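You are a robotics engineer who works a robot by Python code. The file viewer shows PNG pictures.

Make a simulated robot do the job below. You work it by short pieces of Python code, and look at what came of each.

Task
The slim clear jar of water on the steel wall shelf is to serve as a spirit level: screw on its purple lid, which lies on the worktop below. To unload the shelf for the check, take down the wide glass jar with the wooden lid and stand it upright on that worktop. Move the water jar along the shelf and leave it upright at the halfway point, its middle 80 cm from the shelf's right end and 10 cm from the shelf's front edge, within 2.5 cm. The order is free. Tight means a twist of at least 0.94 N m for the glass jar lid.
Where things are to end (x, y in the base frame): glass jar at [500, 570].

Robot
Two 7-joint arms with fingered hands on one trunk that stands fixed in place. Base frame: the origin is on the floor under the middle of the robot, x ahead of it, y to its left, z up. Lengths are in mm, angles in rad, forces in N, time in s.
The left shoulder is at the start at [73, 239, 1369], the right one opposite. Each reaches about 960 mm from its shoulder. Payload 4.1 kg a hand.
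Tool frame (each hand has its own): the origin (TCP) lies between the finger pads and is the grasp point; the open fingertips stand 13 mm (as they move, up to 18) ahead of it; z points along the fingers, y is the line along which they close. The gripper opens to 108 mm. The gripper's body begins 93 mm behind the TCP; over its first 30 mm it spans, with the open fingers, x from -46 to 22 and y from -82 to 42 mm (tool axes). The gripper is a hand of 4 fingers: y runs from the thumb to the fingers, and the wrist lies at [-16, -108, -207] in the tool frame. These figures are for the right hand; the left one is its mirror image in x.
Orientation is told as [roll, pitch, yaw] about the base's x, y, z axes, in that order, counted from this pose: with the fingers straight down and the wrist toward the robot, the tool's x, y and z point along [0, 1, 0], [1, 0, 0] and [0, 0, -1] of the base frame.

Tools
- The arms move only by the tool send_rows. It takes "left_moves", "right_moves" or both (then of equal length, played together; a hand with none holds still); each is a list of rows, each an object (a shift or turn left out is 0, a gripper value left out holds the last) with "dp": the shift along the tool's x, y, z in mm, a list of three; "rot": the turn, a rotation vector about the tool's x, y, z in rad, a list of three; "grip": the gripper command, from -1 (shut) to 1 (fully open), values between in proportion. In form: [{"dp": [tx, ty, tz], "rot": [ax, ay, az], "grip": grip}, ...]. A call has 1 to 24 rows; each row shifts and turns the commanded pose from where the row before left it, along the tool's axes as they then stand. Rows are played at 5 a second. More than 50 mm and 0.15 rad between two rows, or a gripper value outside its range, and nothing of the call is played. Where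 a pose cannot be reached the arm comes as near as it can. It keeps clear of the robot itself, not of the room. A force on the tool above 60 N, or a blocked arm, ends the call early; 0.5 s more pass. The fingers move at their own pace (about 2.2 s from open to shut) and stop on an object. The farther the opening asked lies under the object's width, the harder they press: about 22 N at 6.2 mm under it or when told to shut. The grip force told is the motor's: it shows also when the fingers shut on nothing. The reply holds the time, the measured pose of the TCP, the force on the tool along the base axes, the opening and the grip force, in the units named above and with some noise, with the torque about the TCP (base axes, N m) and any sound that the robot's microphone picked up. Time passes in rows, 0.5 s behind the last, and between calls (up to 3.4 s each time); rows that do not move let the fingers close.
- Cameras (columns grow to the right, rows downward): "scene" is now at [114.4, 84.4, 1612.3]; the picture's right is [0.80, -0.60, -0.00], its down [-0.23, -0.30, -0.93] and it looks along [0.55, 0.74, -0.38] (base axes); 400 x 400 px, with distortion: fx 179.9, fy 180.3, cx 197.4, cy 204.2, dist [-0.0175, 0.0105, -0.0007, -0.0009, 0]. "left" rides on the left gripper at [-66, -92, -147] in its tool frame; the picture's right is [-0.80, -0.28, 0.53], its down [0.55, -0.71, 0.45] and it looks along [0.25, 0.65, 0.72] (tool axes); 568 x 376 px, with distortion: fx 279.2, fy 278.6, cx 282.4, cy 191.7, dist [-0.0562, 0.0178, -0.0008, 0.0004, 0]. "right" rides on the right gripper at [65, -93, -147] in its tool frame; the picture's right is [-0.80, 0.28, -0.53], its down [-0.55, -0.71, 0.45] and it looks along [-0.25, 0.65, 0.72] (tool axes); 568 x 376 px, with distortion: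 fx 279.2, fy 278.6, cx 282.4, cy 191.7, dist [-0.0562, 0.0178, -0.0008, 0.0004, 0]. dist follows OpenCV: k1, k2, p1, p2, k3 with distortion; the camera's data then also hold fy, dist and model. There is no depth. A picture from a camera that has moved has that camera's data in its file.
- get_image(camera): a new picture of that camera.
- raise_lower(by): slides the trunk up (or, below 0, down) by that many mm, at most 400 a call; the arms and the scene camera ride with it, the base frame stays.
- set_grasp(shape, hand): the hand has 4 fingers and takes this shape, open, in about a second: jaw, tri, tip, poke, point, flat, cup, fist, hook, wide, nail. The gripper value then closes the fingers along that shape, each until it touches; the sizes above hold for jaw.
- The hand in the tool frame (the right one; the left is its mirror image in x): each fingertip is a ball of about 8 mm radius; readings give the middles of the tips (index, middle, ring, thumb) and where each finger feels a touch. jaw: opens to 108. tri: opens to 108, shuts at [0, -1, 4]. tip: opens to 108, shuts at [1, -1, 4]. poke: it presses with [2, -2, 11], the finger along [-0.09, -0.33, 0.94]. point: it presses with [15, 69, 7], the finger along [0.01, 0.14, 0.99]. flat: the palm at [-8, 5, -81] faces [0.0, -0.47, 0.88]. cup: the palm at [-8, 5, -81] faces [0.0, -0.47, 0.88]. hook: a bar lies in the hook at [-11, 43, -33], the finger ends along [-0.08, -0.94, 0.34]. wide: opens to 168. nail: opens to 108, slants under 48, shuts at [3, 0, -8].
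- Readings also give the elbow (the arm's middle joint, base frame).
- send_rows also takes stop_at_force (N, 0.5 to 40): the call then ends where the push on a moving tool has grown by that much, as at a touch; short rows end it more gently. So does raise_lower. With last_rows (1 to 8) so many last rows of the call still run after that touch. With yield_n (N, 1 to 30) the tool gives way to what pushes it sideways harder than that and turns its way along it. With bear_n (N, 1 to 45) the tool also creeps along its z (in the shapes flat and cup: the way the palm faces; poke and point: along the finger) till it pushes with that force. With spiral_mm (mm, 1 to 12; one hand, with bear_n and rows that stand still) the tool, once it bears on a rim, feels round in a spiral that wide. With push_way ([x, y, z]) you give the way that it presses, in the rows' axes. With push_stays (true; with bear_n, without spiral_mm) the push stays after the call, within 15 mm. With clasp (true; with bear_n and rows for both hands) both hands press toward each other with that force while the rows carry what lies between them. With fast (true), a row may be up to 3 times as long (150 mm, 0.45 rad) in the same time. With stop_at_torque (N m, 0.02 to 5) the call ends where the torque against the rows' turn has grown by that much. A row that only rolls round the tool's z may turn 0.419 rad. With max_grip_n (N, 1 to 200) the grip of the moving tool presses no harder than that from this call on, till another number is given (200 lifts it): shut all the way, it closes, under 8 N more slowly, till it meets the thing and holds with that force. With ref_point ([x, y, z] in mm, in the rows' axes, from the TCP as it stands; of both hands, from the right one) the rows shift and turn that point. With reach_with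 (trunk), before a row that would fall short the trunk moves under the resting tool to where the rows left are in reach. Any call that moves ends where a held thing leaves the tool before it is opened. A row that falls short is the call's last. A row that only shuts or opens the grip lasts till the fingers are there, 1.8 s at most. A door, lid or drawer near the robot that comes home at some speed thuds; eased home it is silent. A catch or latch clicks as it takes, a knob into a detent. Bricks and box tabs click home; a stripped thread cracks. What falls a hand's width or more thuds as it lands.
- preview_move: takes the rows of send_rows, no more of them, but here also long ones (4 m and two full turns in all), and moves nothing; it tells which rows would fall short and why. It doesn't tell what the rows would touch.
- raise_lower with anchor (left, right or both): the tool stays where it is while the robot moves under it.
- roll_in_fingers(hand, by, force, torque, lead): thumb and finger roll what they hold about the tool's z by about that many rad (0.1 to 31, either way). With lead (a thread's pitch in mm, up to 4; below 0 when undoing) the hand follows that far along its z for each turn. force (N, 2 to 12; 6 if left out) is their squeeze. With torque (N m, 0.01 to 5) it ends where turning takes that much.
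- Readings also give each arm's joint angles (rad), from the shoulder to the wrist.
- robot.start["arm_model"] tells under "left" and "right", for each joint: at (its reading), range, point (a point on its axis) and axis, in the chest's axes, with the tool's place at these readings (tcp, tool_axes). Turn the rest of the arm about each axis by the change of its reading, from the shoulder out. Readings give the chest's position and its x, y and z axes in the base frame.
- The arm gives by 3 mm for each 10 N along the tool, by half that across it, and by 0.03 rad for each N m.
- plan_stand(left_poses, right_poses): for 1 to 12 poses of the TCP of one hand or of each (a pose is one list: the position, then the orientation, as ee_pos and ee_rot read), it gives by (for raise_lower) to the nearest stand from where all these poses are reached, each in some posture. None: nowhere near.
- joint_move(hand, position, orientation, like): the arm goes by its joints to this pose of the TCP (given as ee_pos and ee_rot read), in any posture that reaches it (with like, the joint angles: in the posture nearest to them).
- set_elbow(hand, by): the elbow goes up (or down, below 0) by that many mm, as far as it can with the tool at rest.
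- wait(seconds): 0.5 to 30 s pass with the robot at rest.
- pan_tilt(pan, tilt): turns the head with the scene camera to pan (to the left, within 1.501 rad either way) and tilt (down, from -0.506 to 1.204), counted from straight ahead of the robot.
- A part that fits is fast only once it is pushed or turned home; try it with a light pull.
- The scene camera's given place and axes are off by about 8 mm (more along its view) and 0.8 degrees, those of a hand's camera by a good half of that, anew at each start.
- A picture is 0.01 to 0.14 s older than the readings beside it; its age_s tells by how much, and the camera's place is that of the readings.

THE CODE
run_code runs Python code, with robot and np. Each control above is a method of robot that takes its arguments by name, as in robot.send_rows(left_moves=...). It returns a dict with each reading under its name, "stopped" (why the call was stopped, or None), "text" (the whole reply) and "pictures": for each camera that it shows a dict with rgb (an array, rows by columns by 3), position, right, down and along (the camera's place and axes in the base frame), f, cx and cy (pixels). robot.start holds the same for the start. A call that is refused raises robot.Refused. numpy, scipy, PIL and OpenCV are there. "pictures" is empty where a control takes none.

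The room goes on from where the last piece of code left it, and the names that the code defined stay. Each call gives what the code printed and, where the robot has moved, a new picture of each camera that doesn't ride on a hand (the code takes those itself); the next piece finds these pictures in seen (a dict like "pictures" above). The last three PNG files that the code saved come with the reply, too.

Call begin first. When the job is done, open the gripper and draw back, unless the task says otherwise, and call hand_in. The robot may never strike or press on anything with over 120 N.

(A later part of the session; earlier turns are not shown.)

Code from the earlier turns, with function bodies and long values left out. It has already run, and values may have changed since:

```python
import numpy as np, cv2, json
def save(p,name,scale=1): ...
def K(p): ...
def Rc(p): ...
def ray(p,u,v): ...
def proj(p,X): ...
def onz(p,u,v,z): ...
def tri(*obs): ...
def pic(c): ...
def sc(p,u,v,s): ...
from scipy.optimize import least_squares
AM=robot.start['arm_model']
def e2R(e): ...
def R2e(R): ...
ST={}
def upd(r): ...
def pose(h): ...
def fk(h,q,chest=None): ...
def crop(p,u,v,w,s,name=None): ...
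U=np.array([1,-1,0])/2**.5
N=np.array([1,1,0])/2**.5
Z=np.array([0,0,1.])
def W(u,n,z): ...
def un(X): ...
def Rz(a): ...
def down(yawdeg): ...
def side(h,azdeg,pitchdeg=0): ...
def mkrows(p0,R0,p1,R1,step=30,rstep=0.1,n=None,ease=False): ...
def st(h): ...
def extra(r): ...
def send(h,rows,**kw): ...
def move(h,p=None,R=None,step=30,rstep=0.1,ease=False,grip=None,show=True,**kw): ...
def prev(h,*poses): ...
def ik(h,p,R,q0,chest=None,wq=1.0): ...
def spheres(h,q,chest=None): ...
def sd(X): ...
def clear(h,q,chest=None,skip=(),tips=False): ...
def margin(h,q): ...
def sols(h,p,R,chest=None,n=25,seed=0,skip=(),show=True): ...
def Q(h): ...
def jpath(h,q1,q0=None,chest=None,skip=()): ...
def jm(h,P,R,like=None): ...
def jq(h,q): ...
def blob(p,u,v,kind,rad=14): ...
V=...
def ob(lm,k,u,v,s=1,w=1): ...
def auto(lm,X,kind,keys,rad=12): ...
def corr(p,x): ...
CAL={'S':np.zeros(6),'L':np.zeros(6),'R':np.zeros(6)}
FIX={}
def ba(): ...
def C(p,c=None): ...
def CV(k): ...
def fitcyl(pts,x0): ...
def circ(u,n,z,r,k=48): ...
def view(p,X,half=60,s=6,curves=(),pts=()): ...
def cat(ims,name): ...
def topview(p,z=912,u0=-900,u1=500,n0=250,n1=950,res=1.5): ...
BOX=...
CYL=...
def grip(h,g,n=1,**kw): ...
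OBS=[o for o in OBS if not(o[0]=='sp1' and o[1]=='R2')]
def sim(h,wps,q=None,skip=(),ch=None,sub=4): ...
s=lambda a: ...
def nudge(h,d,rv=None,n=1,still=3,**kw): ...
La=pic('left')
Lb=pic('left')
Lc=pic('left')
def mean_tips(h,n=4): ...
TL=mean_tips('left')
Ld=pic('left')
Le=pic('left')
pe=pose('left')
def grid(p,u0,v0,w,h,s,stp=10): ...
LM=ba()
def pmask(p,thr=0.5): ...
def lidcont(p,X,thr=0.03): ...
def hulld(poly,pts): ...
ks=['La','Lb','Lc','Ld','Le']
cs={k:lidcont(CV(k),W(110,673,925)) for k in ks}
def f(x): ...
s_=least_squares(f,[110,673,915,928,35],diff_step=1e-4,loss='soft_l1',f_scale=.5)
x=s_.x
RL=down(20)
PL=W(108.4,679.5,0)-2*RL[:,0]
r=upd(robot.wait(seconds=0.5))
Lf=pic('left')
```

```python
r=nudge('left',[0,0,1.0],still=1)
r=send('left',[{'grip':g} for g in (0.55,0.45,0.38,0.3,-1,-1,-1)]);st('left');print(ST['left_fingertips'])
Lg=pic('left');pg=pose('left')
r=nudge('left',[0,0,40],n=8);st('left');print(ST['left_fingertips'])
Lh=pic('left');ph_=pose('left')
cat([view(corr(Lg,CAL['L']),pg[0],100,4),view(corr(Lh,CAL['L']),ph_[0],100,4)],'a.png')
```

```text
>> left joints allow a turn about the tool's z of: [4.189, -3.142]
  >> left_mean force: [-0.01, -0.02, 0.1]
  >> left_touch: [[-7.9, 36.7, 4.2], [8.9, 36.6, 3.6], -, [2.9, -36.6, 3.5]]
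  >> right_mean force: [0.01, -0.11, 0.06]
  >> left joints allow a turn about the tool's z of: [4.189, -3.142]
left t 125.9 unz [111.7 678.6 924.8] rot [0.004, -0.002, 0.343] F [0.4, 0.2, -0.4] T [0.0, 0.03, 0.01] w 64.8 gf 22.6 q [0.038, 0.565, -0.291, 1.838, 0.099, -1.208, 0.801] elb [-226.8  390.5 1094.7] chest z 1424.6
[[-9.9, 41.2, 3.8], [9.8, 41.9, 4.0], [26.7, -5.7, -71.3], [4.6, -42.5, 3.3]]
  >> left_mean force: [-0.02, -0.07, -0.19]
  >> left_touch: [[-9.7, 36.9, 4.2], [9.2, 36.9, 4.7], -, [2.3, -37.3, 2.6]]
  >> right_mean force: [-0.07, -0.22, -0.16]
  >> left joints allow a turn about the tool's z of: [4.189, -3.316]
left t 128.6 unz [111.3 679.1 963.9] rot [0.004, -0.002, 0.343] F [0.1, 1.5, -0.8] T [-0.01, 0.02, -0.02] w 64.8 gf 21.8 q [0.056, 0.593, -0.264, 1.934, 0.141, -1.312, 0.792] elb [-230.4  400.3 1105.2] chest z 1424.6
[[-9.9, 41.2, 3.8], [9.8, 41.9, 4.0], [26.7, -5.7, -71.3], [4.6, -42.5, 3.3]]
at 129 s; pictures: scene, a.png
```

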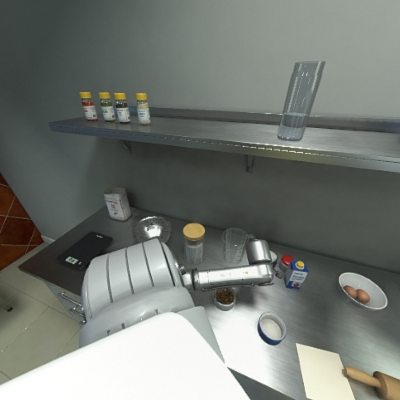

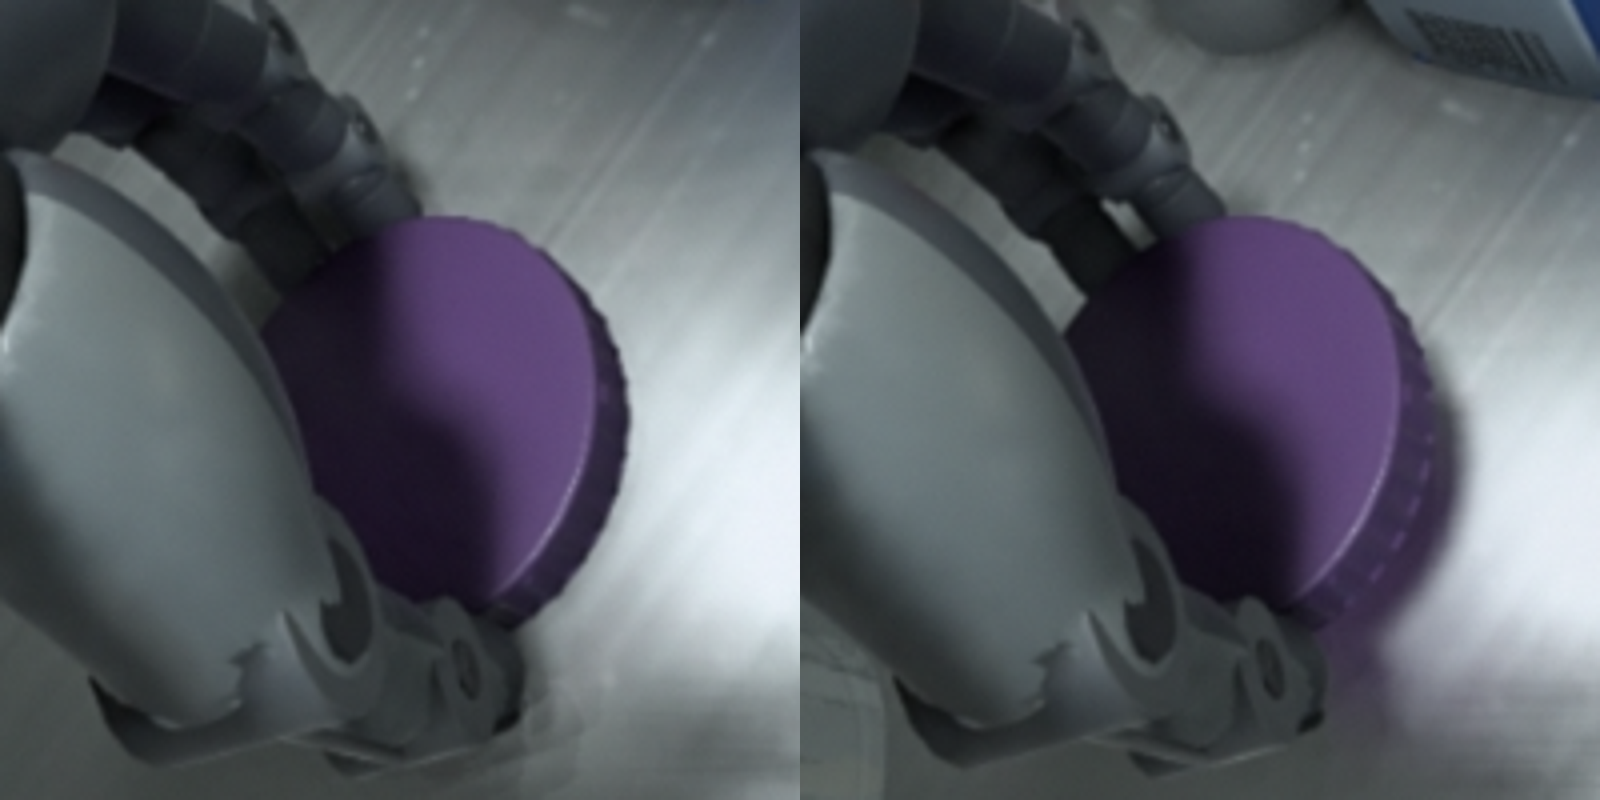

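```python
BOX['shelf']=([-860,648,1462],[750,945,1511]);BOX['top'][1][2]=911
move('left',W(105,630,1090),down(15),step=20,ease=True)
move('right',W(400,430,1680),side('right',90,15),step=30,rstep=0.08,ease=True)
def fkv(h,q,chest):
    m=AM[h];n=len(q);R=np.tile(np.eye(3),(n,1,1));t=np.zeros((n,3));pts=[]
    for i in range(7):
        a=np.array(m['axis'][i]);a=a/np.linalg.norm(a);p=np.array(m['point'][i])
        pts.append(R@p+t);Kx=np.cross(np.eye(3),a);th=(q[:,i]-m['at'][i])[:,None,None]
        Ri=np.eye(3)+np.sin(th)*Kx+(1-np.cos(th))*(Kx@Kx)
        t=t+np.einsum('nij,nj->ni',R,p-Ri@p);R=R@Ri
    return R@np.array(m['tcp'])+t+chest,R@np.array(m['tool_axes']).T,np.stack(pts,1)+chest
def clearv(h,q,chest,skip=(),other=None):
    p,R,pts=fkv(h,q,chest);m=1 if h=='right' else -1;S=[];rr=[]
    for t in (0.6,1): S.append(pts[:,1]*(1-t)+pts[:,3]*t);rr.append(62)
    for t in (.25,.5,.75,1): S.append(pts[:,3]*(1-t)+pts[:,5]*t);rr.append(62-10*t)
    for c,r_ in [((-16,-76,-163),48),((-12,0,-90),45),((65,-93,-147),30),((0,0,0),50),((-10,45,-50),35)]:
        S.append(p+R@np.array([c[0]*m,c[1],c[2]]));rr.append(r_)
    S=np.stack(S,1);rr=np.array(rr);x=np.stack([S@U,S@N,S[...,2]],-1);D=np.full(S.shape[:2],1e9)
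    for k,(lo,hi) in BOX.items():
        if k in skip: continue
        d=np.maximum(np.array(lo)-x,x-np.array(hi));D=np.minimum(D,np.linalg.norm(np.maximum(d,0),axis=-1)+np.minimum(d.max(-1),0))
    for k,(u,n,z0,z1,r_) in CYL.items():
        if k in skip: continue
        a=np.hypot(x[...,0]-u,x[...,1]-n)-r_;b=np.maximum(z0-x[...,2],x[...,2]-z1);D=np.minimum(D,np.hypot(np.maximum(a,0),np.maximum(b,0))+np.minimum(np.maximum(a,b),0))
    a=np.hypot(S[...,0],S[...,1])-150;b=S[...,2]-chest[2]-330;Ds=np.hypot(np.maximum(a,0),np.maximum(b,0))+np.minimum(np.maximum(a,b),0)
    Ds[:,:2]+=40;D=np.minimum(D,Ds)
    if other is not None:
        for X,r_,_ in other: D=np.minimum(D,np.linalg.norm(S-X,axis=-1)-r_)
    return (D-rr).min(1),p
def plan(h,q0,q1,nv=2,want=90,seed=0,other=None,skip=(),it=25):
    rg=np.random.default_rng(seed);lo,hi=np.array(AM[h]['range']).T;ch=np.array(ST['chest position'])
    mu=np.array([q0+(q1-q0)*(i+1)/(nv+1) for i in range(nv)]);sg=np.ones_like(mu)*0.7;T=np.linspace(0,1,9)[1:];best=(1e9,)
    for k in range(it):
        X=np.clip(mu+sg*rg.standard_normal((300,nv,7)),lo+.18,hi-.18)
        P=np.concatenate([np.tile(q0,(300,1,1)),X,np.tile(q1,(300,1,1))],1)
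        qs=P[:,:-1,None]+(P[:,1:,None]-P[:,:-1,None])*T[:,None]
        c,p=clearv(h,qs.reshape(-1,7),ch,skip,other);c=c.reshape(300,-1)
        cost=(np.diff(P,axis=1)**2).sum((1,2))+(np.maximum(want-c,0)**2).sum(1)/400
        i=np.argsort(cost)[:30];mu=X[i].mean(0);sg=0.5*sg+0.5*X[i].std(0)*1.2
        if cost[i[0]]<best[0]: best=(cost[i[0]],P[i[0]],c[i[0]].min())
    return best
oth=spheres('right',Q('right'))[0]
qT,e=ik('left',W(40,600,1780),down(10),[-0.4,2.3,1.2,1.4,1.9,-1.6,0.6],wq=3);print(qT,e)
qT2,e=ik('left',W(40,620,1780),down(30),[2.6,0.3,2.1,1.2,-2.3,-1.3,-0.4],wq=3);print(qT2,e)
PL_={}
for nm,q1 in(('C',qT),('B',qT2)):
  for seed in (0,1):
    b=plan('left',Q('left'),q1,3,seed=seed,other=oth);PL_[nm,seed]=b[1];print(nm,round(b[0],1),round(b[2]))
    for q in b[1]: p,R,pts=fk('left',q);print('   ',q.round(2),un(p).round(),un(R[:,2]),un(pts[3]).round())
```

```text
>> left_touch: [[-8.7, 36.7, 3.5], [8.8, 36.6, 3.8], -, [3.3, -37.0, 1.9]]
  >> left joints allow a turn about the tool's z of: [4.363, -0.524]
left t 131.1 unz [ 104.9  629.7 1089.1] rot [0.002, 0.004, 0.263] F [-0.1, -0.6, -0.3] T [-0.02, -0.02, 0.01] w 64.7 gf 22.1 q [0.103, 0.684, -0.195, 2.3, 0.305, -1.663, 0.791] elb [-236.5  432.9 1127.5] chest z 1424.4
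  >> left_touch: [[-9.1, 37.2, 3.9], [9.0, 37.3, 4.9], -, [3.5, -36.9, 3.0]]
  >> right joints allow a turn about the tool's z of: [6.283, -1.047]
right t 134.6 unz [ 400.   429.4 1679.1] rot [1.311, 0.001, 0.001] F [0.6, -1.0, -0.5] T [0.02, 0.02, 0.02] w 107.6 gf 0.1 q [1.972, 1.215, -1.356, 1.719, -1.208, 0.442, -1.555] elb [ 564.5 -101.9 1639.3] chest z 1421.5
[-0.28   2.431  1.238  1.298  1.972 -1.837  0.629] 0.0148385646729355
[ 2.783  0.247  2.028  1.121 -2.366 -1.51  -0.305] 0.01299540103628226
C 50.4 3
    [ 0.1   0.68 -0.2   2.3   0.3  -1.66  0.79] [ 104.  627. 1090.] [-0.  0. -1.] [-237.  434. 1126.]
    [ 0.68  2.37  2.36  2.33 -1.36 -0.4   1.  ] [-373. -129. 1338.] [-0.7 -0.6 -0.4] [-400.  316. 1660.]
    [ 0.59  2.24  2.12  2.03 -0.29 -0.76  1.12] [-566. -137. 1700.] [-0.5 -0.4  0.8] [-390.  362. 1649.]
    [ 0.12  2.19  1.44  1.71  0.99 -1.    0.89] [ -94.  400. 2106.] [0.7 0.7 0.2] [-334.  418. 1670.]
    [-0.28  2.43  1.24  1.3   1.97 -1.84  0.63] [  40.  600. 1780.] [ 0.  0. -1.] [-233.  429. 1721.]
C 50.8 7
    [ 0.1   0.68 -0.2   2.3   0.3  -1.66  0.79] [ 104.  627. 1090.] [-0.  0. -1.] [-237.  434. 1126.]
    [ 0.64  2.36  2.25  2.33 -1.35 -0.21  0.89] [-319. -170. 1412.] [-0.5 -0.8 -0.3] [-394.  320. 1666.]
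    [ 0.51  2.39  2.27  2.18 -0.24 -0.86  1.35] [-498. -187. 1630.] [-0.3 -0.7  0.7] [-376.  322. 1685.]
    [-0.05  2.09  1.81  1.77  1.14 -1.55  1.03] [-166.  443. 2013.] [ 0.7  0.7 -0.1] [-344.  440. 1640.]
    [-0.28  2.43  1.24  1.3   1.97 -1.84  0.63] [  40.  600. 1780.] [ 0.  0. -1.] [-233.  429. 1721.]
B 43.4 51
    [ 0.1   0.68 -0.2   2.3   0.3  -1.66  0.79] [ 104.  627. 1090.] [-0.  0. -1.] [-237.  434. 1126.]
    [ 1.86  0.23 -2.29  1.93  0.4  -1.69 -0.17] [ 478.  459. 1255.] [0.4 0.8 0.5] [ 217.  436. 1517.]
    [ 2.32  2.39 -0.49  1.19 -1.37 -0.35 -1.11] [-742.  196. 1900.] [-0.2 -0.8  0.6] [-454.  369. 1463.]
    [ 2.21  1.29 -0.67  1.08 -2.63 -0.94 -0.69] [ -12.  321. 2099.] [ 0.3 -1.   0. ] [-158.  519. 1694.]
    [ 2.78  0.25  2.03  1.12 -2.37 -1.51 -0.31] [  40.  620. 1780.] [ 0.  0. -1.] [  70.  251. 1803.]
B 19.4 45
    [ 0.1   0.68 -0.2   2.3   0.3  -1.66  0.79] [ 104.  627. 1090.] [-0.  0. -1.] [-237.  434. 1126.]
    [ 0.73 -0.01 -0.52  2.33 -0.38 -1.49  0.67] [ 410.  424. 1445.] [ 0.8  0.3 -0.6] [ 115.  374. 1150.]
    [ 2.32  0.58  0.6   1.58 -1.33 -1.17  0.25] [-336.  549. 1954.] [-0.1  1.  -0.2] [  48.  426. 1747.]
    [ 2.6   0.63  0.86  1.52 -2.04 -1.41  0.12] [-394.  492. 1764.] [ 0.2  0.6 -0.8] [ -19.  369. 1804.]
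    [ 2.78  0.25  2.03  1.12 -2.37 -1.51 -0.31] [  40.  620. 1780.] [ 0.  0. -1.] [  70.  251. 1803.]
at 135 s; pictures: scene
```

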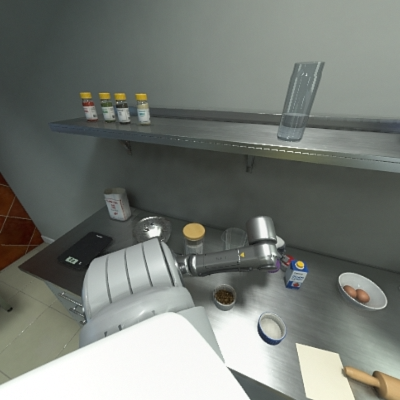

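```python
def plan2(h,q0,q1,mu,want=90,seed=0,other=None,skip=(),it=25,s0=0.2,n=200):
    rg=np.random.default_rng(seed);lo,hi=np.array(AM[h]['range']).T;ch=np.array(ST['chest position']);mu=np.array(mu,float);nv=len(mu)
    sg=np.ones_like(mu)*s0;T=np.linspace(0,1,11)[1:];best=(1e9,)
    for k in range(it):
        X=np.clip(mu+sg*rg.standard_normal((n,nv,7)),lo+.18,hi-.18)
        P=np.concatenate([np.tile(q0,(n,1,1)),X,np.tile(q1,(n,1,1))],1)
        qs=P[:,:-1,None]+(P[:,1:,None]-P[:,:-1,None])*T[:,None]
        c,p=clearv(h,qs.reshape(-1,7),ch,skip,other);c=c.reshape(n,-1);p=p.reshape(n,-1,3)
        cost=(np.diff(P,axis=1)**2).sum((1,2))+(np.maximum(want-c,0)**2).sum(1)/600+np.linalg.norm(np.diff(p,axis=1),axis=2).sum(1)/400
        i=np.argsort(cost)[:25];mu=X[i].mean(0);sg=0.6*sg+0.4*X[i].std(0)*1.15
        if cost[i[0]]<best[0]: best=(cost[i[0]],P[i[0]],c[i[0]])
    print(round(best[0],1),best[2].reshape(-1,10).min(1).round())
    for q in best[1]: p,R,pts=fk(h,q);print('   ',q.round(2),un(p).round(),un(R[:,2]),un(pts[3]).round())
    return best[1]
PC=plan2('left',Q('left'),qT,[[-0.6,0.4,0.5,2.3,0.3,-1.0,0.9],[-0.9,0.4,1.4,2.3,0.5,-0.8,1.0],[-0.9,0.7,2.1,2.3,0.8,-0.8,1.0],[-0.8,1.4,2.0,2.0,1.2,-0.8,0.9]],other=oth,it=40)
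PB=plan2('left',Q('left'),qT2,[[0.5,0.1,-0.3,2.2,0,-1.3,0.6],[1.2,0.1,-0.6,2.1,-0.4,-1.1,0.4],[1.9,0.1,0.1,1.7,-1,-1.1,0.1],[2.3,0.2,1.2,1.3,-1.7,-1.2,-0.1]],other=oth,it=40)
```

```text
14.2 [ 66. 111.  90. 131.  75.]
    [ 0.1   0.68 -0.2   2.3   0.3  -1.66  0.79] [ 104.  627. 1090.] [-0.  0. -1.] [-237.  434. 1126.]
    [-0.27  0.74  0.52  2.33  1.73 -1.16  0.41] [  60.  537. 1208.] [ 0.6 -0.6 -0.6] [-357.  358. 1155.]
    [-0.82  0.34  1.64  2.3   2.21 -1.48  0.65] [-289.  452. 1310.] [ 0.9 -0.1 -0.4] [-411.   94. 1194.]
    [-0.43  0.77  2.26  2.07  2.2  -1.61  0.52] [-377.  458. 1529.] [ 0.9  0.3 -0.4] [-427.  295. 1203.]
    [-0.28  1.49  2.02  1.7   2.29 -1.63  0.43] [-252.  494. 1741.] [ 0.8  0.  -0.5] [-424.  452. 1427.]
    [-0.28  2.43  1.24  1.3   1.97 -1.84  0.63] [  40.  600. 1780.] [ 0.  0. -1.] [-233.  429. 1721.]
17.8 [ 48. 113. 110. 114.  62.]
    [ 0.1   0.68 -0.2   2.3   0.3  -1.66  0.79] [ 104.  627. 1090.] [-0.  0. -1.] [-237.  434. 1126.]
    [ 0.91 -0.11 -0.39  2.33 -0.35 -1.83  0.53] [ 390.  426. 1466.] [ 0.7  0.3 -0.7] [ 173.  362. 1200.]
    [ 1.36  0.16 -0.09  2.2  -1.01 -1.61  0.41] [ 152.  545. 1748.] [ 0.3  1.  -0.1] [ 196.  468. 1376.]
    [ 2.11  0.15  0.24  1.69 -1.18 -1.67  0.27] [  40.  475. 1956.] [ 0.3  0.9 -0.2] [ 201.  366. 1649.]
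    [ 2.35  0.15  0.76  1.08 -1.78 -1.6   0.14] [  12.  557. 1945.] [-0.1  0.6 -0.8] [ 166.  318. 1717.]
    [ 2.78  0.25  2.03  1.12 -2.37 -1.51 -0.31] [  40.  620. 1780.] [ 0.  0. -1.] [  70.  251. 1803.]
at 135 s; pictures: none, as the robot has not moved
```

```python
def leg(h,q1,fallback=True):
    r=jq(h,q1)
    if r is None and fallback:
        q0=Q(h);p0,R0=pose(h);ch=np.array(ST['chest position'])
        n=int(np.ceil(max(np.abs(q1-q0).max()/0.08,np.linalg.norm(fk(h,q1)[0]-p0)/25)));rows=[]
        for t in np.arange(1,n+1)/n:
            p,R,_=fk(h,q0+(q1-q0)*t);rows+=mkrows(p0,R0,p,R,step=45,rstep=.14);p0,R0=p,R
        r=send(h,rows);st(h)
    print('dq',(Q(h)-q1).round(2),clear(h,Q(h),tips=True));return r
for q in PC[1:3]:
    r=leg('left',q)
    if r['stopped'] or np.abs(Q('left')-q).max()>0.4: break
```

```text
>> left_touch: [[-8.4, 36.8, 4.0], [8.0, 36.7, 3.8], -, [2.7, -36.5, 3.4]]
left t 137.2 unz [  60.4  537.  1207.5] rot [-0.958, -0.179, -0.107] F [-0.4, -0.5, 0.2] T [0.0, 0.01, 0.0] w 65.0 gf 21.9 q [-0.489, 1.194, 0.375, 2.314, 2.011, -0.646, 0.236] elb [-436.4  404.3 1306.5] chest z 1421.4
dq [-0.22  0.46 -0.14 -0.02  0.28  0.52 -0.17] (126, 'fore', 'shelf')
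at 137 s; pictures: scene
```

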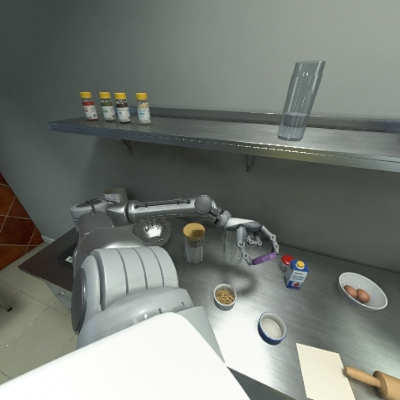

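```python
for q in PC[2:4]:
    jpath('left',q)
    c,_=clearv('left',Q('left')+(q-Q('left'))*np.linspace(0,1,21)[:,None],np.array(ST['chest position']));print('minclear',c.min())
    if c.min()<60: break
    r=leg('left',q)
    if r['stopped']: break
```

```text
dev 66 clear (95, 'fore', 'shelf') zmin 1209 [[60.0, 536.0, 1209.0], [17.0, 552.0, 1249.0], [-49.0, 558.0, 1278.0], [-129.0, 547.0, 1296.0], [-213.0, 513.0, 1305.0], [-289.0, 454.0, 1309.0]]
minclear 91.6053661460042
  >> left_touch: [[-9.3, 37.9, 4.7], [7.8, 37.3, 4.0], -, [2.7, -36.9, 3.0]]
left t 139.4 unz [-287.7  453.8 1310.7] rot [-1.15, 0.014, 0.674] F [-0.4, 0.9, -0.4] T [0.01, 0.0, -0.01] w 65.0 gf 21.8 q [-1.11, 0.38, 1.461, 2.286, 2.349, -1.201, 0.438] elb [-449.1   42.4 1285.4] chest z 1422.6
dq [-0.29  0.04 -0.18 -0.01  0.13  0.28 -0.21] (187, 'hand', 'shelf')
dev 41 clear (77, 'tip', 'shelf') zmin 1311 [[-289.0, 449.0, 1311.0], [-299.0, 474.0, 1357.0], [-312.0, 488.0, 1406.0], [-329.0, 489.0, 1455.0], [-352.0, 477.0, 1498.0], [-378.0, 455.0, 1530.0]]
minclear 80.92123680605927
  >> left_touch: [[-9.3, 37.4, 4.7], [8.8, 37.0, 3.9], -, [3.3, -36.4, 2.8]]
left t 141.1 unz [-377.9  456.1 1530.9] rot [-1.023, -0.827, 0.721] F [0.2, -0.2, 0.3] T [0.01, 0.0, -0.01] w 65.0 gf 21.3 q [-0.934, 0.532, 2.019, 2.039, 2.566, -1.171, 0.106] elb [-467.9  114.1 1268.1] chest z 1422.4
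dq [-0.51 -0.24 -0.24 -0.03  0.37  0.44 -0.42] (128, 'tip', 'shelf')
at 141 s; pictures: scene
```

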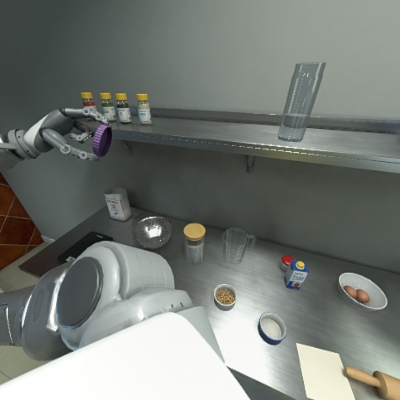

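```python
for q in PC[4:]:
    jpath('left',q)
    c,_=clearv('left',Q('left')+(q-Q('left'))*np.linspace(0,1,21)[:,None],np.array(ST['chest position']));print('minclear',c.min())
    if c.min()<60: break
    r=leg('left',q)
    if r['stopped']: break
upd(robot.pan_tilt(pan=0.75,tilt=0.0));S5=pic('scene');save(S5,'s.png',3)
Li=pic('left');save(Li,'l.png',2)
```

```text
dev 45 clear (114, 'tip', 'shelf') zmin 1530 [[-379.0, 453.0, 1530.0], [-356.0, 485.0, 1556.0], [-330.0, 508.0, 1593.0], [-303.0, 518.0, 1637.0], [-277.0, 513.0, 1688.0], [-255.0, 493.0, 1742.0]]
minclear 112.2993180223852
  >> left_touch: [[-9.0, 37.6, 4.9], [8.7, 37.5, 4.4], -, [2.6, -36.6, 2.5]]
left t 144.2 unz [-254.8  493.5 1742.8] rot [-0.458, -0.924, -0.226] F [-0.1, 0.9, -0.4] T [-0.02, 0.03, -0.01] w 66.7 gf 22.2 q [-0.237, 1.491, 2.016, 1.71, 2.274, -1.644, 0.459] elb [-423.3  458.3 1432. ] chest z 1424.5
dq [ 0.04  0.01 -0.01  0.01 -0.01 -0.02  0.03] (127, 'fore', 'shelf')
dev 23 clear (80, 'tip', 'water') zmin 1745 [[-255.0, 489.0, 1745.0], [-186.0, 520.0, 1772.0], [-117.0, 547.0, 1786.0], [-54.0, 568.0, 1789.0], [-2.0, 586.0, 1786.0], [38.0, 600.0, 1783.0]]
minclear 77.21774265686692
  >> left_touch: [[-9.5, 37.6, 4.1], [8.7, 38.1, 3.8], -, [2.4, -36.2, 2.9]]
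left t 146.5 unz [  38.4  600.3 1782. ] rot [-0.002, 0.008, 0.174] F [0.3, 0.5, -0.4] T [0.03, 0.02, 0.01] w 64.8 gf 21.5 q [-0.253, 2.443, 1.21, 1.281, 1.991, -1.843, 0.621] elb [-235.5  423.4 1723.2] chest z 1420.8
dq [ 0.03  0.01 -0.03 -0.02  0.02 -0.01 -0.01] (82, 'tip', 'water')
at 148 s; pictures: scene, s.png, l.png
```

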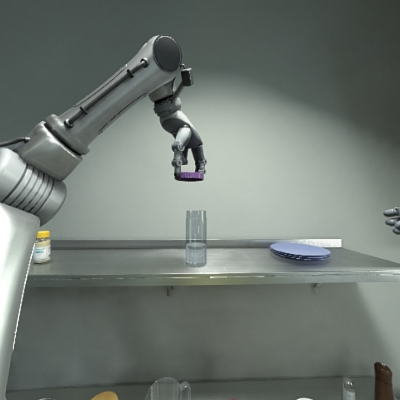

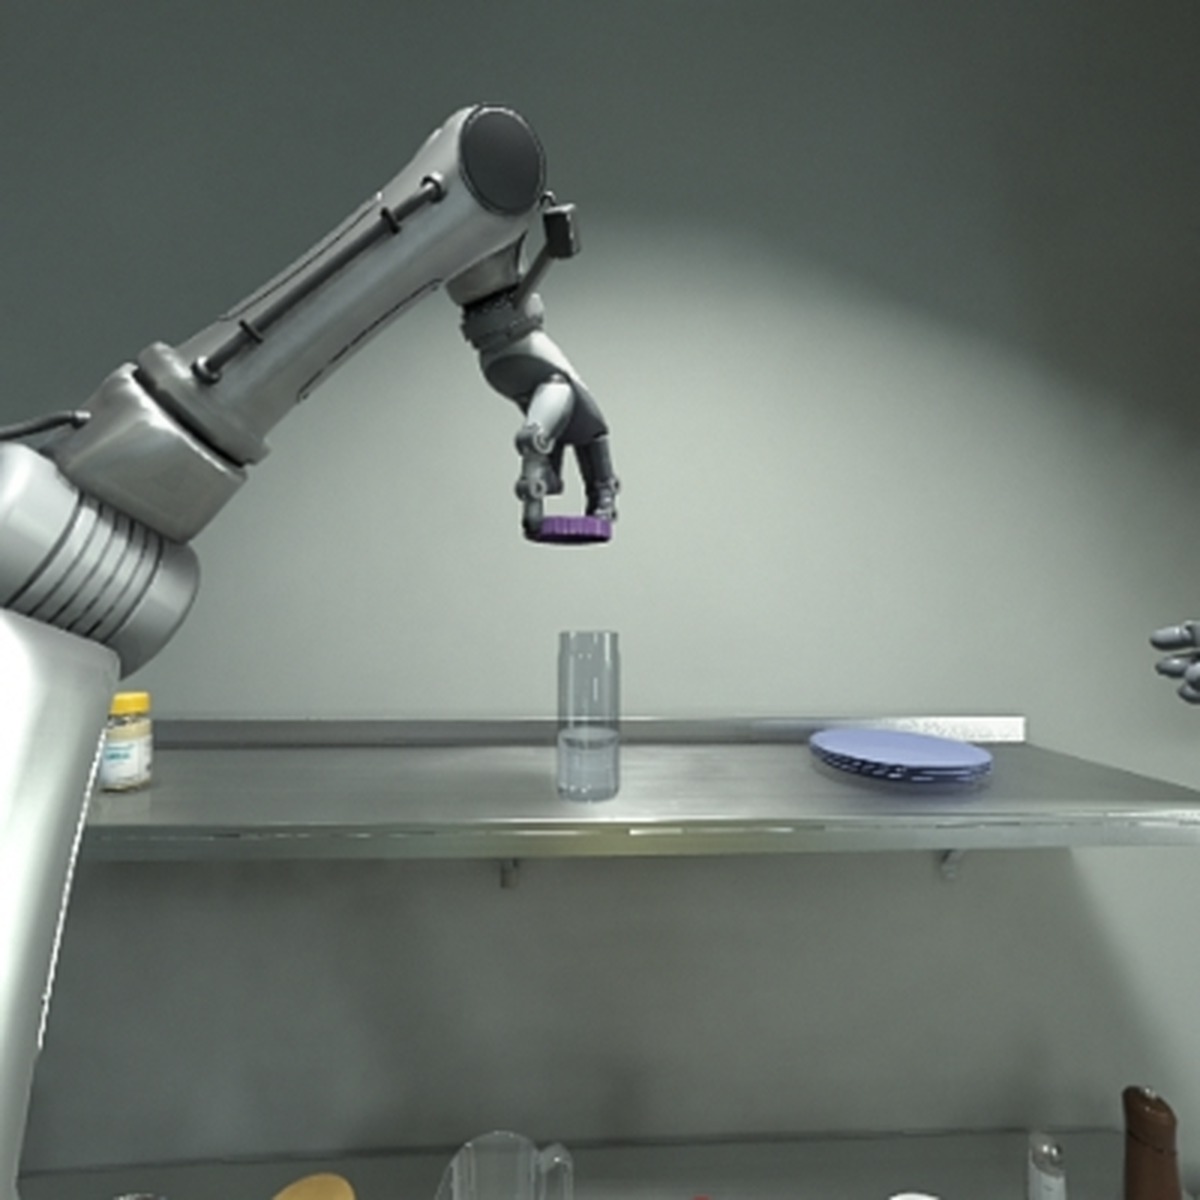

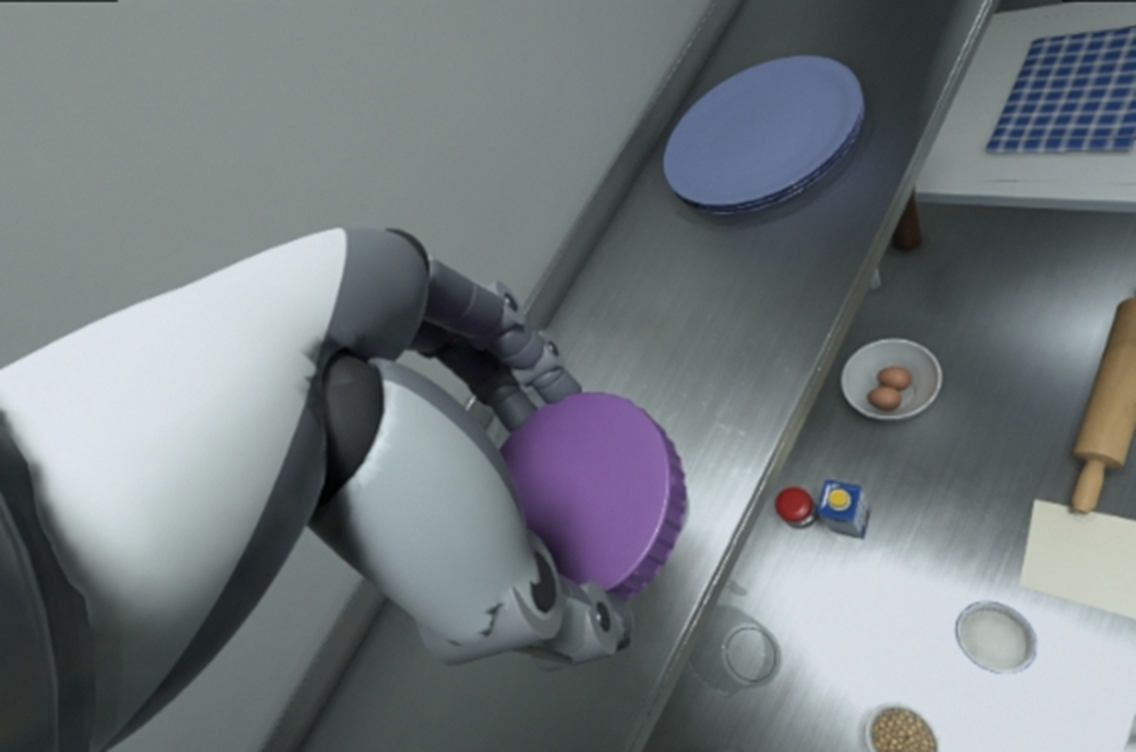

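```python
move('left',W(-40,680,1750),down(10),step=20,ease=True);print(clear('left',Q('left'),tips=True))
Lj=pic('left');pj=pose('left')
RH=side('right',90,12);dH=np.array([0,1.,0]);JW=W(61,719,1606)
r=prev('right',(JW-140*dH,RH),(JW+6*dH,RH),(W(-50,753,1620)+6*dH,RH))
q=sim('right',[(JW-140*dH,RH,1422),(JW+6*dH,RH,1422),(W(-50,753,1620)+6*dH,RH,1422)],skip=('water',))
move('right',JW-170*dH+20*Z,RH,step=25,ease=True)
TR=mean_tips('right');print(TR)
R4=pic('right');p4=pose('right');save(R4,'r.png',2);save(Lj,'l.png',2)
grid(R4,280,165,75,60,12).save('a.png')
for X in TR: print(proj(corr(R4,CAL['R']),p4[0]+p4[1]@X),proj(R4,p4[0]+p4[1]@X))
```

```text
>> left_touch: [[-10.0, 37.2, 4.1], [8.6, 38.1, 4.3], -, [3.3, -36.1, 3.3]]
  >> left joints allow a turn about the tool's z of: [0.873, -1.047]
left t 150.4 unz [ -42.5  681.  1749.1] rot [0.0, 0.004, 0.174] F [0.0, 0.2, 0.0] T [-0.01, -0.01, -0.04] w 64.8 gf 22.0 q [-0.262, 2.297, 1.133, 1.234, 1.902, -1.817, 0.407] elb [-270.4  449.9 1689.4] chest z 1420.8
(55, 'tip', 'water')
right hand would fall short: row 3 (row 3: the arm would meet the robot's body; short by 69.0 mm and 0.0 rad; no clear posture reaches the last pose from here; with reach_with the robot looks for a place from which the rows are in reach)
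right fingertips at the last pose, as now bent (base frame): [[559.0, 580.0, 1629.0], [560.0, 576.0, 1610.0], [560.0, 569.0, 1594.0], [437.0, 575.0, 1614.0]]
[ 160.  620. 1606.] 1422 [ 2.1   0.49 -1.3   1.5  -2.2   0.62 -0.48] err 0.1 elb [ 443.  144. 1656.] (97, 'hand', 'shelf')
[  56.8  723.2 1606. ] 1422 [ 2.18  0.09 -1.3   0.97 -2.06  0.54 -0.68] err 0.0 elb [ 316.  229. 1631.] (62, 'hand', 'shelf')
[ -54.2  757.2 1620. ] 1422 [ 2.3  -0.25 -1.15  0.46 -1.88  0.54 -0.98] err 0.1 elb [ 184.  254. 1598.] (65, 'hand', 'shelf')
  >> left_touch: [[-9.2, 37.0, 4.1], [9.3, 37.7, 3.8], -, [3.0, -36.1, 2.5]]
  >> right joints allow a turn about the tool's z of: [6.283, -0.524]
right t 154.0 unz [ 180.6  601.3 1625.9] rot [1.357, 0.001, 0.002] F [-0.6, -0.7, 0.2] T [0.01, 0.0, 0.0] w 107.6 gf 0.1 q [2.229, 0.595, -1.449, 1.557, -2.115, 0.513, -0.41] elb [ 440.   102.1 1702.6] chest z 1421.5
[[  8.6  61.2   3.6]
 [ -9.6  62.2   3.8]
 [-28.   61.9  -0.2]
 [ -7.4 -60.3   2. ]]
[[296.451 185.187]] [[293.445 181.077]]
[[313.913 196.465]] [[311.208 192.821]]
[[333.734 206.415]] [[331.341 203.165]]
[[266.519 352.452]] [[259.878 351.215]]
at 156 s; pictures: scene, r.png, l.png, a.png
```

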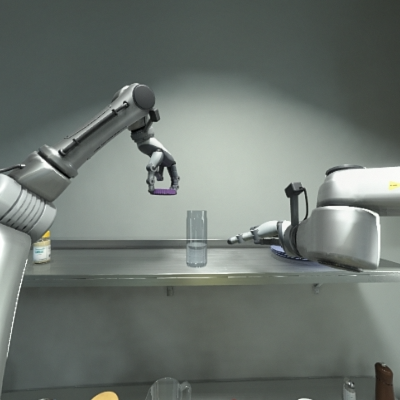

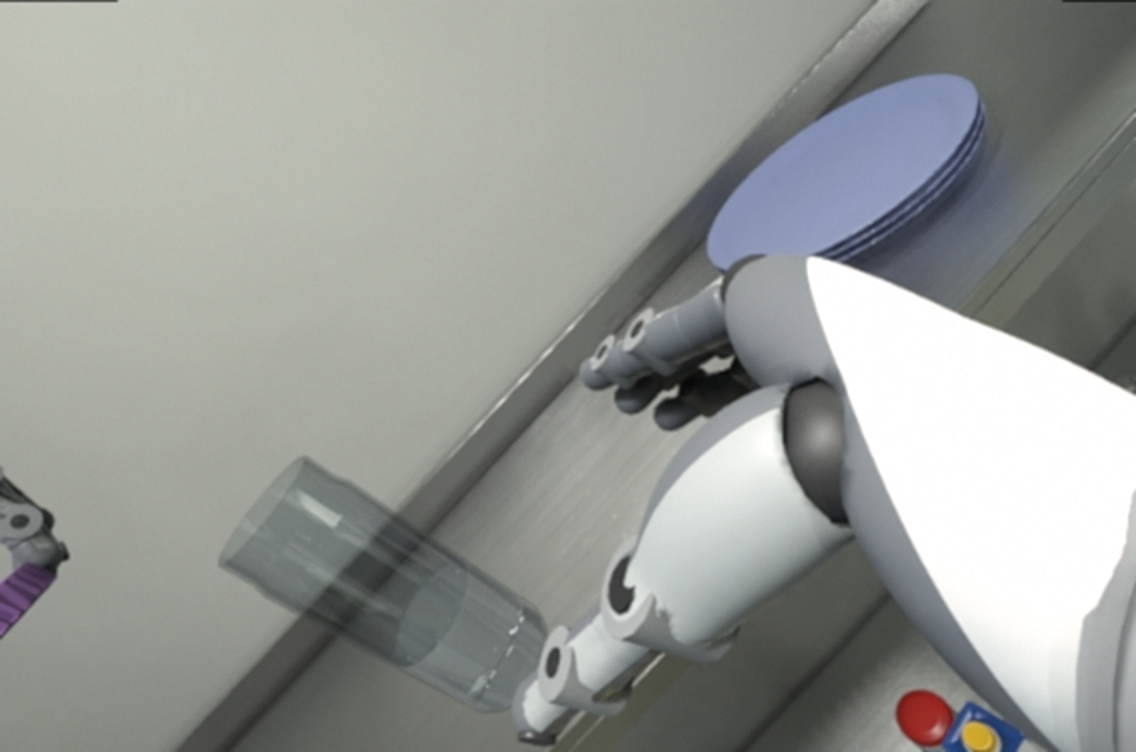

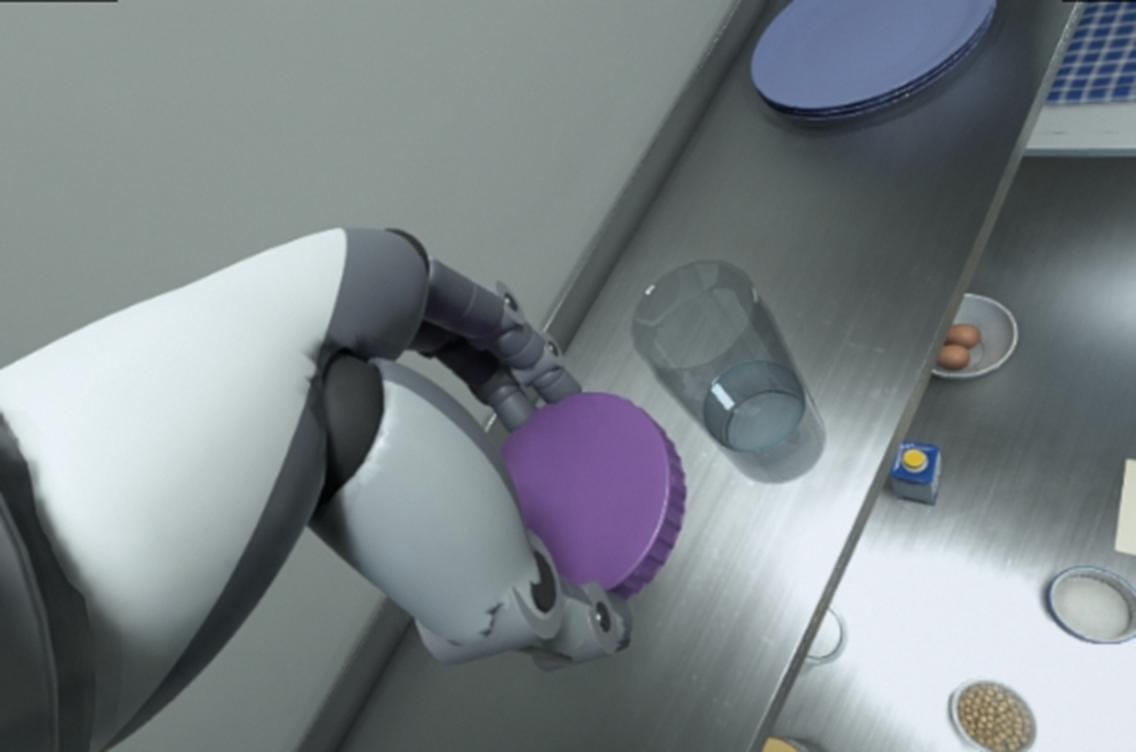

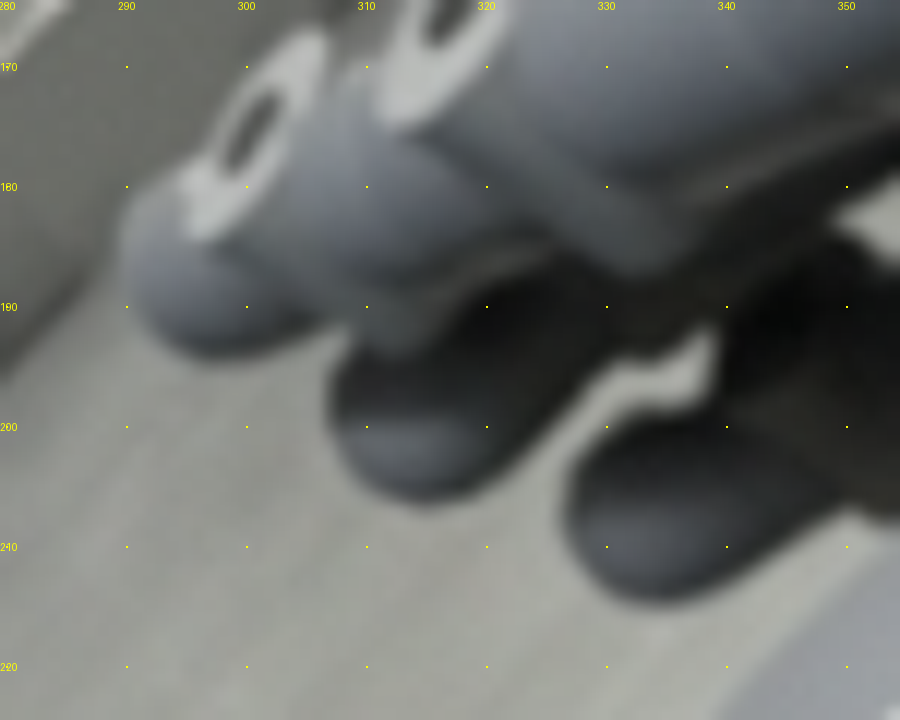

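```python
V.update(Li=Li,Lj=Lj,R4=R4,S5=S5)
for nm,i,uv in(('ri',0,(298,186.3)),('rm',1,(315.2,198)),('rr',2,(334.5,206.6))):
    FIX[nm]=p4[0]+p4[1]@TR[i];ob(nm,'R4',*uv,1,.7)
auto('cap',LM['cap'],'yellow',['Li','Lj','R4'],8)
ob('P4','Li',1034,501,2,.7);ob('P1','Li',1020,584,2,.7);ob('BR','S5',1025,717,3,.7)
OBS=[o for o in OBS if not((o[0]=='FR' and o[1]=='R0') or (o[0]=='CL' and o[1]=='Lb'))]
LM=ba()
pw=[sc(CV('S4'),862,290,3),sc(CV('S4'),948,290,3),sc(CV('S4'),842,380,3),sc(CV('S4'),920,380,3),sc(CV('R1'),350,590,2),sc(CV('R1'),440,643,2),sc(CV('R1'),300,669,2),sc(CV('R1'),390,712,2),sc(CV('S0'),682,400,3),sc(CV('S0'),749,400,3),sc(CV('Sa'),147,280,2),sc(CV('Sa'),203,280,2),
 sc(CV('R2'),478,260,2),sc(CV('R2'),557,250,2),sc(CV('R4'),400,519,2),sc(CV('R4'),490,581,2),sc(CV('R4'),330,626,2),sc(CV('R4'),420,680,2),sc(CV('Lj'),700,431,2),sc(CV('Lj'),790,353,2)]
ww=fitcyl(pw,[60,720,35])
cw=[circ(*ww[:2],1683,30.5),circ(*ww[:2],1510,ww[2])]
cat([view(CV('Lj'),W(*ww[:2],1650),60,6,cw),view(CV('R4'),W(*ww[:2],1660),60,6,cw)],'a.png')
cat([view(CV('R2'),W(*ww[:2],1630),70,5,cw),view(CV('S5'),W(*ww[:2],1600),35,10,cw)],'b.png')
```

```text
S [-0.768 -0.313  0.352] [-1.912  5.644 -3.206]
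L [ 0.52  -0.472 -0.141] [-3.114 -0.796 -2.538]
R [-0.058 -0.013 -0.463] [-3.903 -3.826 -6.322]
BR [ 748.8  946.2 1547.8] 8
CB [209.1 679.  911.5] 5
CL [ 206.1  673.6 1036.3] 4
CT [ 261.1  688.3 1031.1] 4
FL [-860.4  657.6 1504.5] 3
FR [ 748.4  650.  1506.5] 4
P1 [236.7 473.3 910.1] 9
P2 [253.2 343.8 918.5] 4
P3 [380.  362.2 915.4] 5
P4 [364.  491.4 911.1] 9
cap [ 229.3  710.3 1039. ] 11
lid [107.1 680.1 917.8] 12
sp0 [-454.1  755.  1604.1] 8
sp1 [-539.2  743.9 1603.6] 6
sp2 [-624.8  757.  1603.3] 5
rms 0.5439900560601284 [('CT', 'Lc', np.float64(1.3)), ('CL', 'Ld', np.float64(1.3))]
[ 59.642 717.262  32.509] [ 1.138 -0.157 -0.382  0.388 -0.703 -1.973  0.141 -0.381 -0.193 -0.147 -0.332  0.605 -0.918  0.31   0.503 -0.275 -1.883  0.429  2.165  1.665]
at 156 s; pictures: a.png, b.png
```

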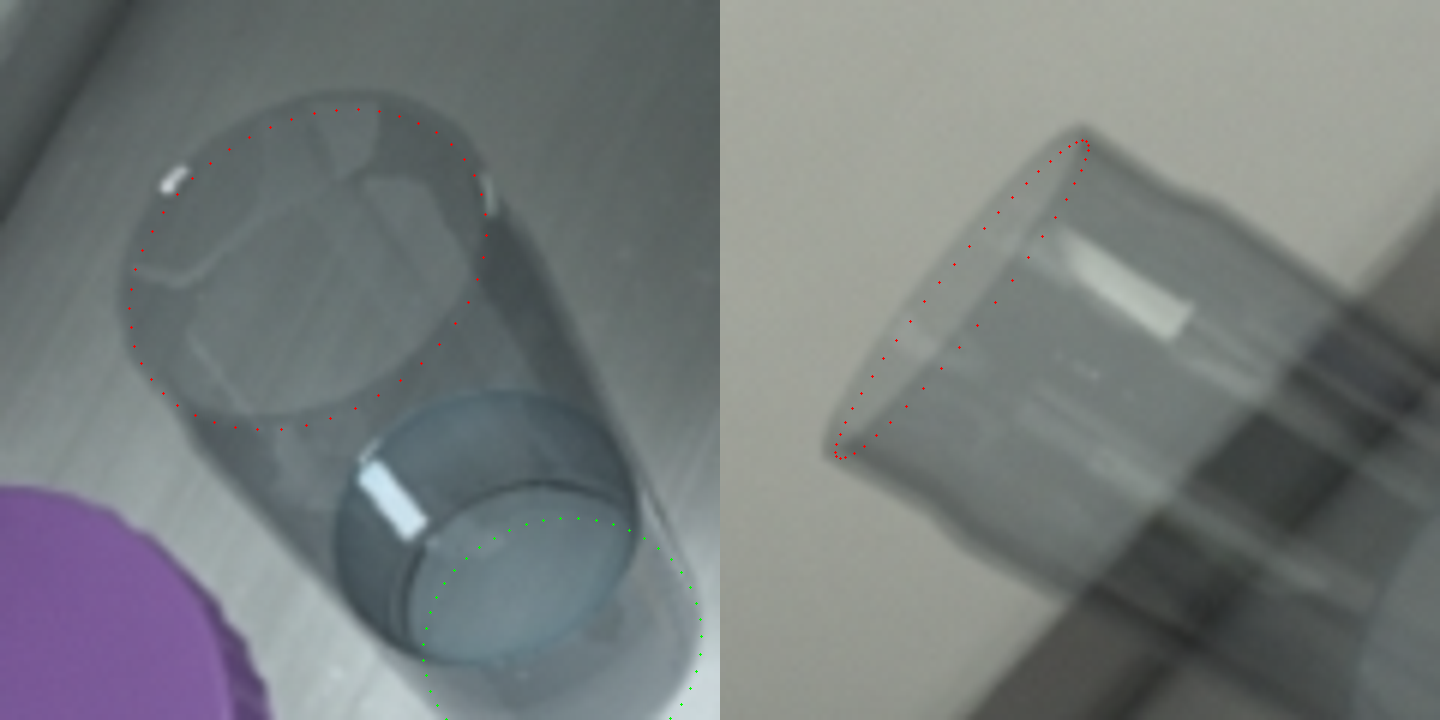

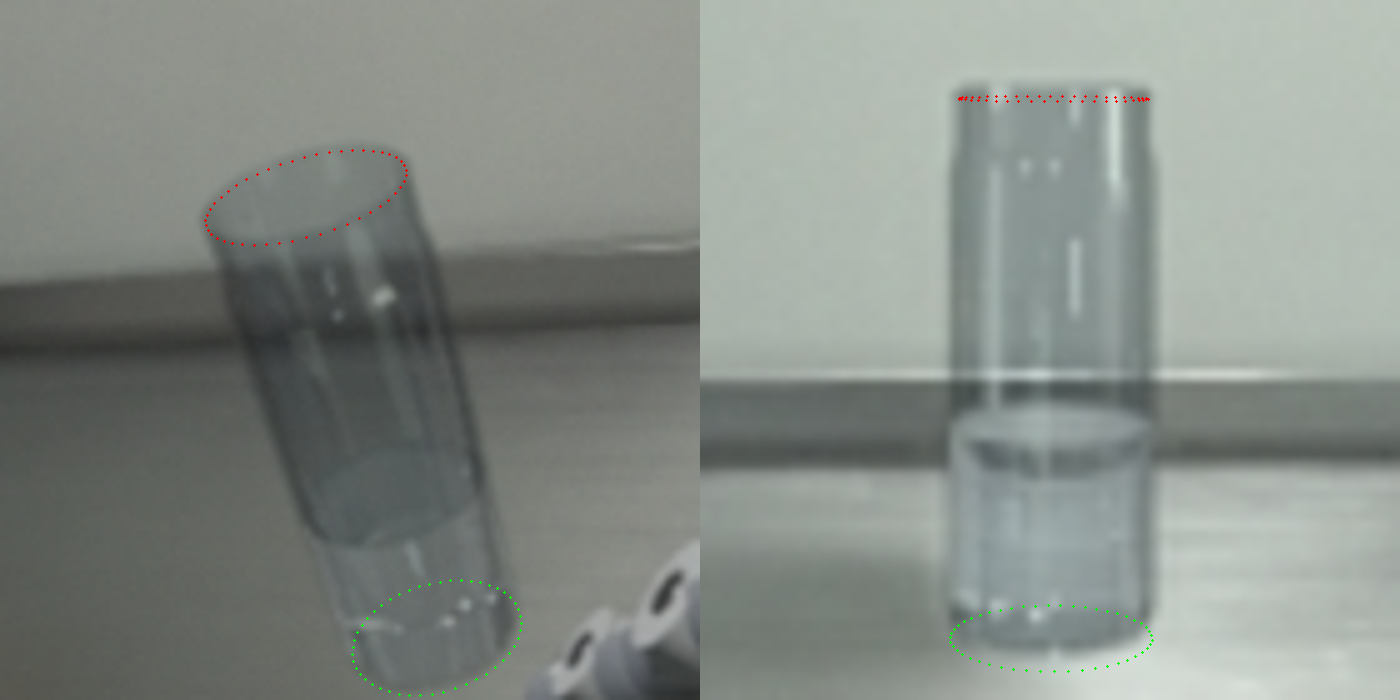

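```python
JW=W(60.2,718,1606);CYL['water']=(60.2,718,1510,1687,34)
move('right',JW-80*dH,RH,step=20,ease=True)
move('right',JW+6*dH,RH,step=10,ease=True)
upd(robot.wait(seconds=0.5));move('right',JW+6*dH,RH);upd(robot.wait(seconds=0.5));st('right')
R5=pic('right');Lk=pic('left');save(R5,'r.png',2)
cw=[circ(60.2,718,1686,31.5)]
cat([view(corr(Lk,CAL['L']),W(60,718,1640),80,5,cw),view(corr(R5,CAL['R']),W(60,718,1670),80,5,cw)],'a.png')
```

```text
>> left_touch: [[-7.7, 36.7, 3.7], [8.8, 37.8, 4.1], -, [2.9, -36.6, 2.6]]
  >> right joints allow a turn about the tool's z of: [1.745, -0.524]
right t 158.9 unz [ 118.6  661.4 1607.1] rot [1.363, -0.002, -0.005] F [0.1, 0.0, -1.0] T [0.02, 0.02, -0.01] w 107.6 gf 0.1 q [2.231, 0.361, -1.424, 1.349, -2.178, 0.55, -0.379] elb [ 380.4  169.8 1685. ] chest z 1422.6
  >> left_touch: [[-9.3, 36.9, 4.0], [8.9, 37.7, 3.7], -, [2.8, -35.9, 3.7]]
  >> right_touch: [[10.3, 61.3, 9.7], -, -, -]
  >> right joints allow a turn about the tool's z of: [0.349, -0.524]
right t 162.1 unz [  56.1  722.4 1606.3] rot [1.364, 0.004, 0.003] F [0.1, 0.5, -0.4] T [0.0, -0.03, -0.01] w 107.6 gf 0.2 q [2.264, 0.122, -1.429, 1.004, -2.011, 0.482, -0.562] elb [ 308.2  216.5 1656.2] chest z 1422.9
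  >> left_touch: [[-9.2, 37.1, 3.8], [8.6, 38.1, 4.1], -, [2.3, -36.1, 3.1]]
  >> right_touch: [[10.1, 59.7, 9.9], -, -, -]
  >> right joints allow a turn about the tool's z of: [0.349, -0.524]
right t 163.4 unz [  55.4  723.7 1606.1] rot [1.356, -0.003, -0.006] F [-0.2, -0.1, -0.1] T [0.0, 0.0, -0.02] w 104.6 gf 0.0 q [2.269, 0.119, -1.433, 0.997, -2.005, 0.49, -0.567] elb [ 303.4  217.3 1659.6] chest z 1423.5
right t 164.0 unz [  55.7  723.9 1606.1] rot [1.356, -0.003, -0.006] F [0.2, 0.1, -0.1] T [0.05, -0.03, 0.01] w 105.9 gf 0.1 q [2.269, 0.119, -1.431, 0.997, -2.005, 0.49, -0.567] elb [ 303.4  217.3 1659.6] chest z 1423.5
at 164 s; pictures: scene, r.png, a.png
```

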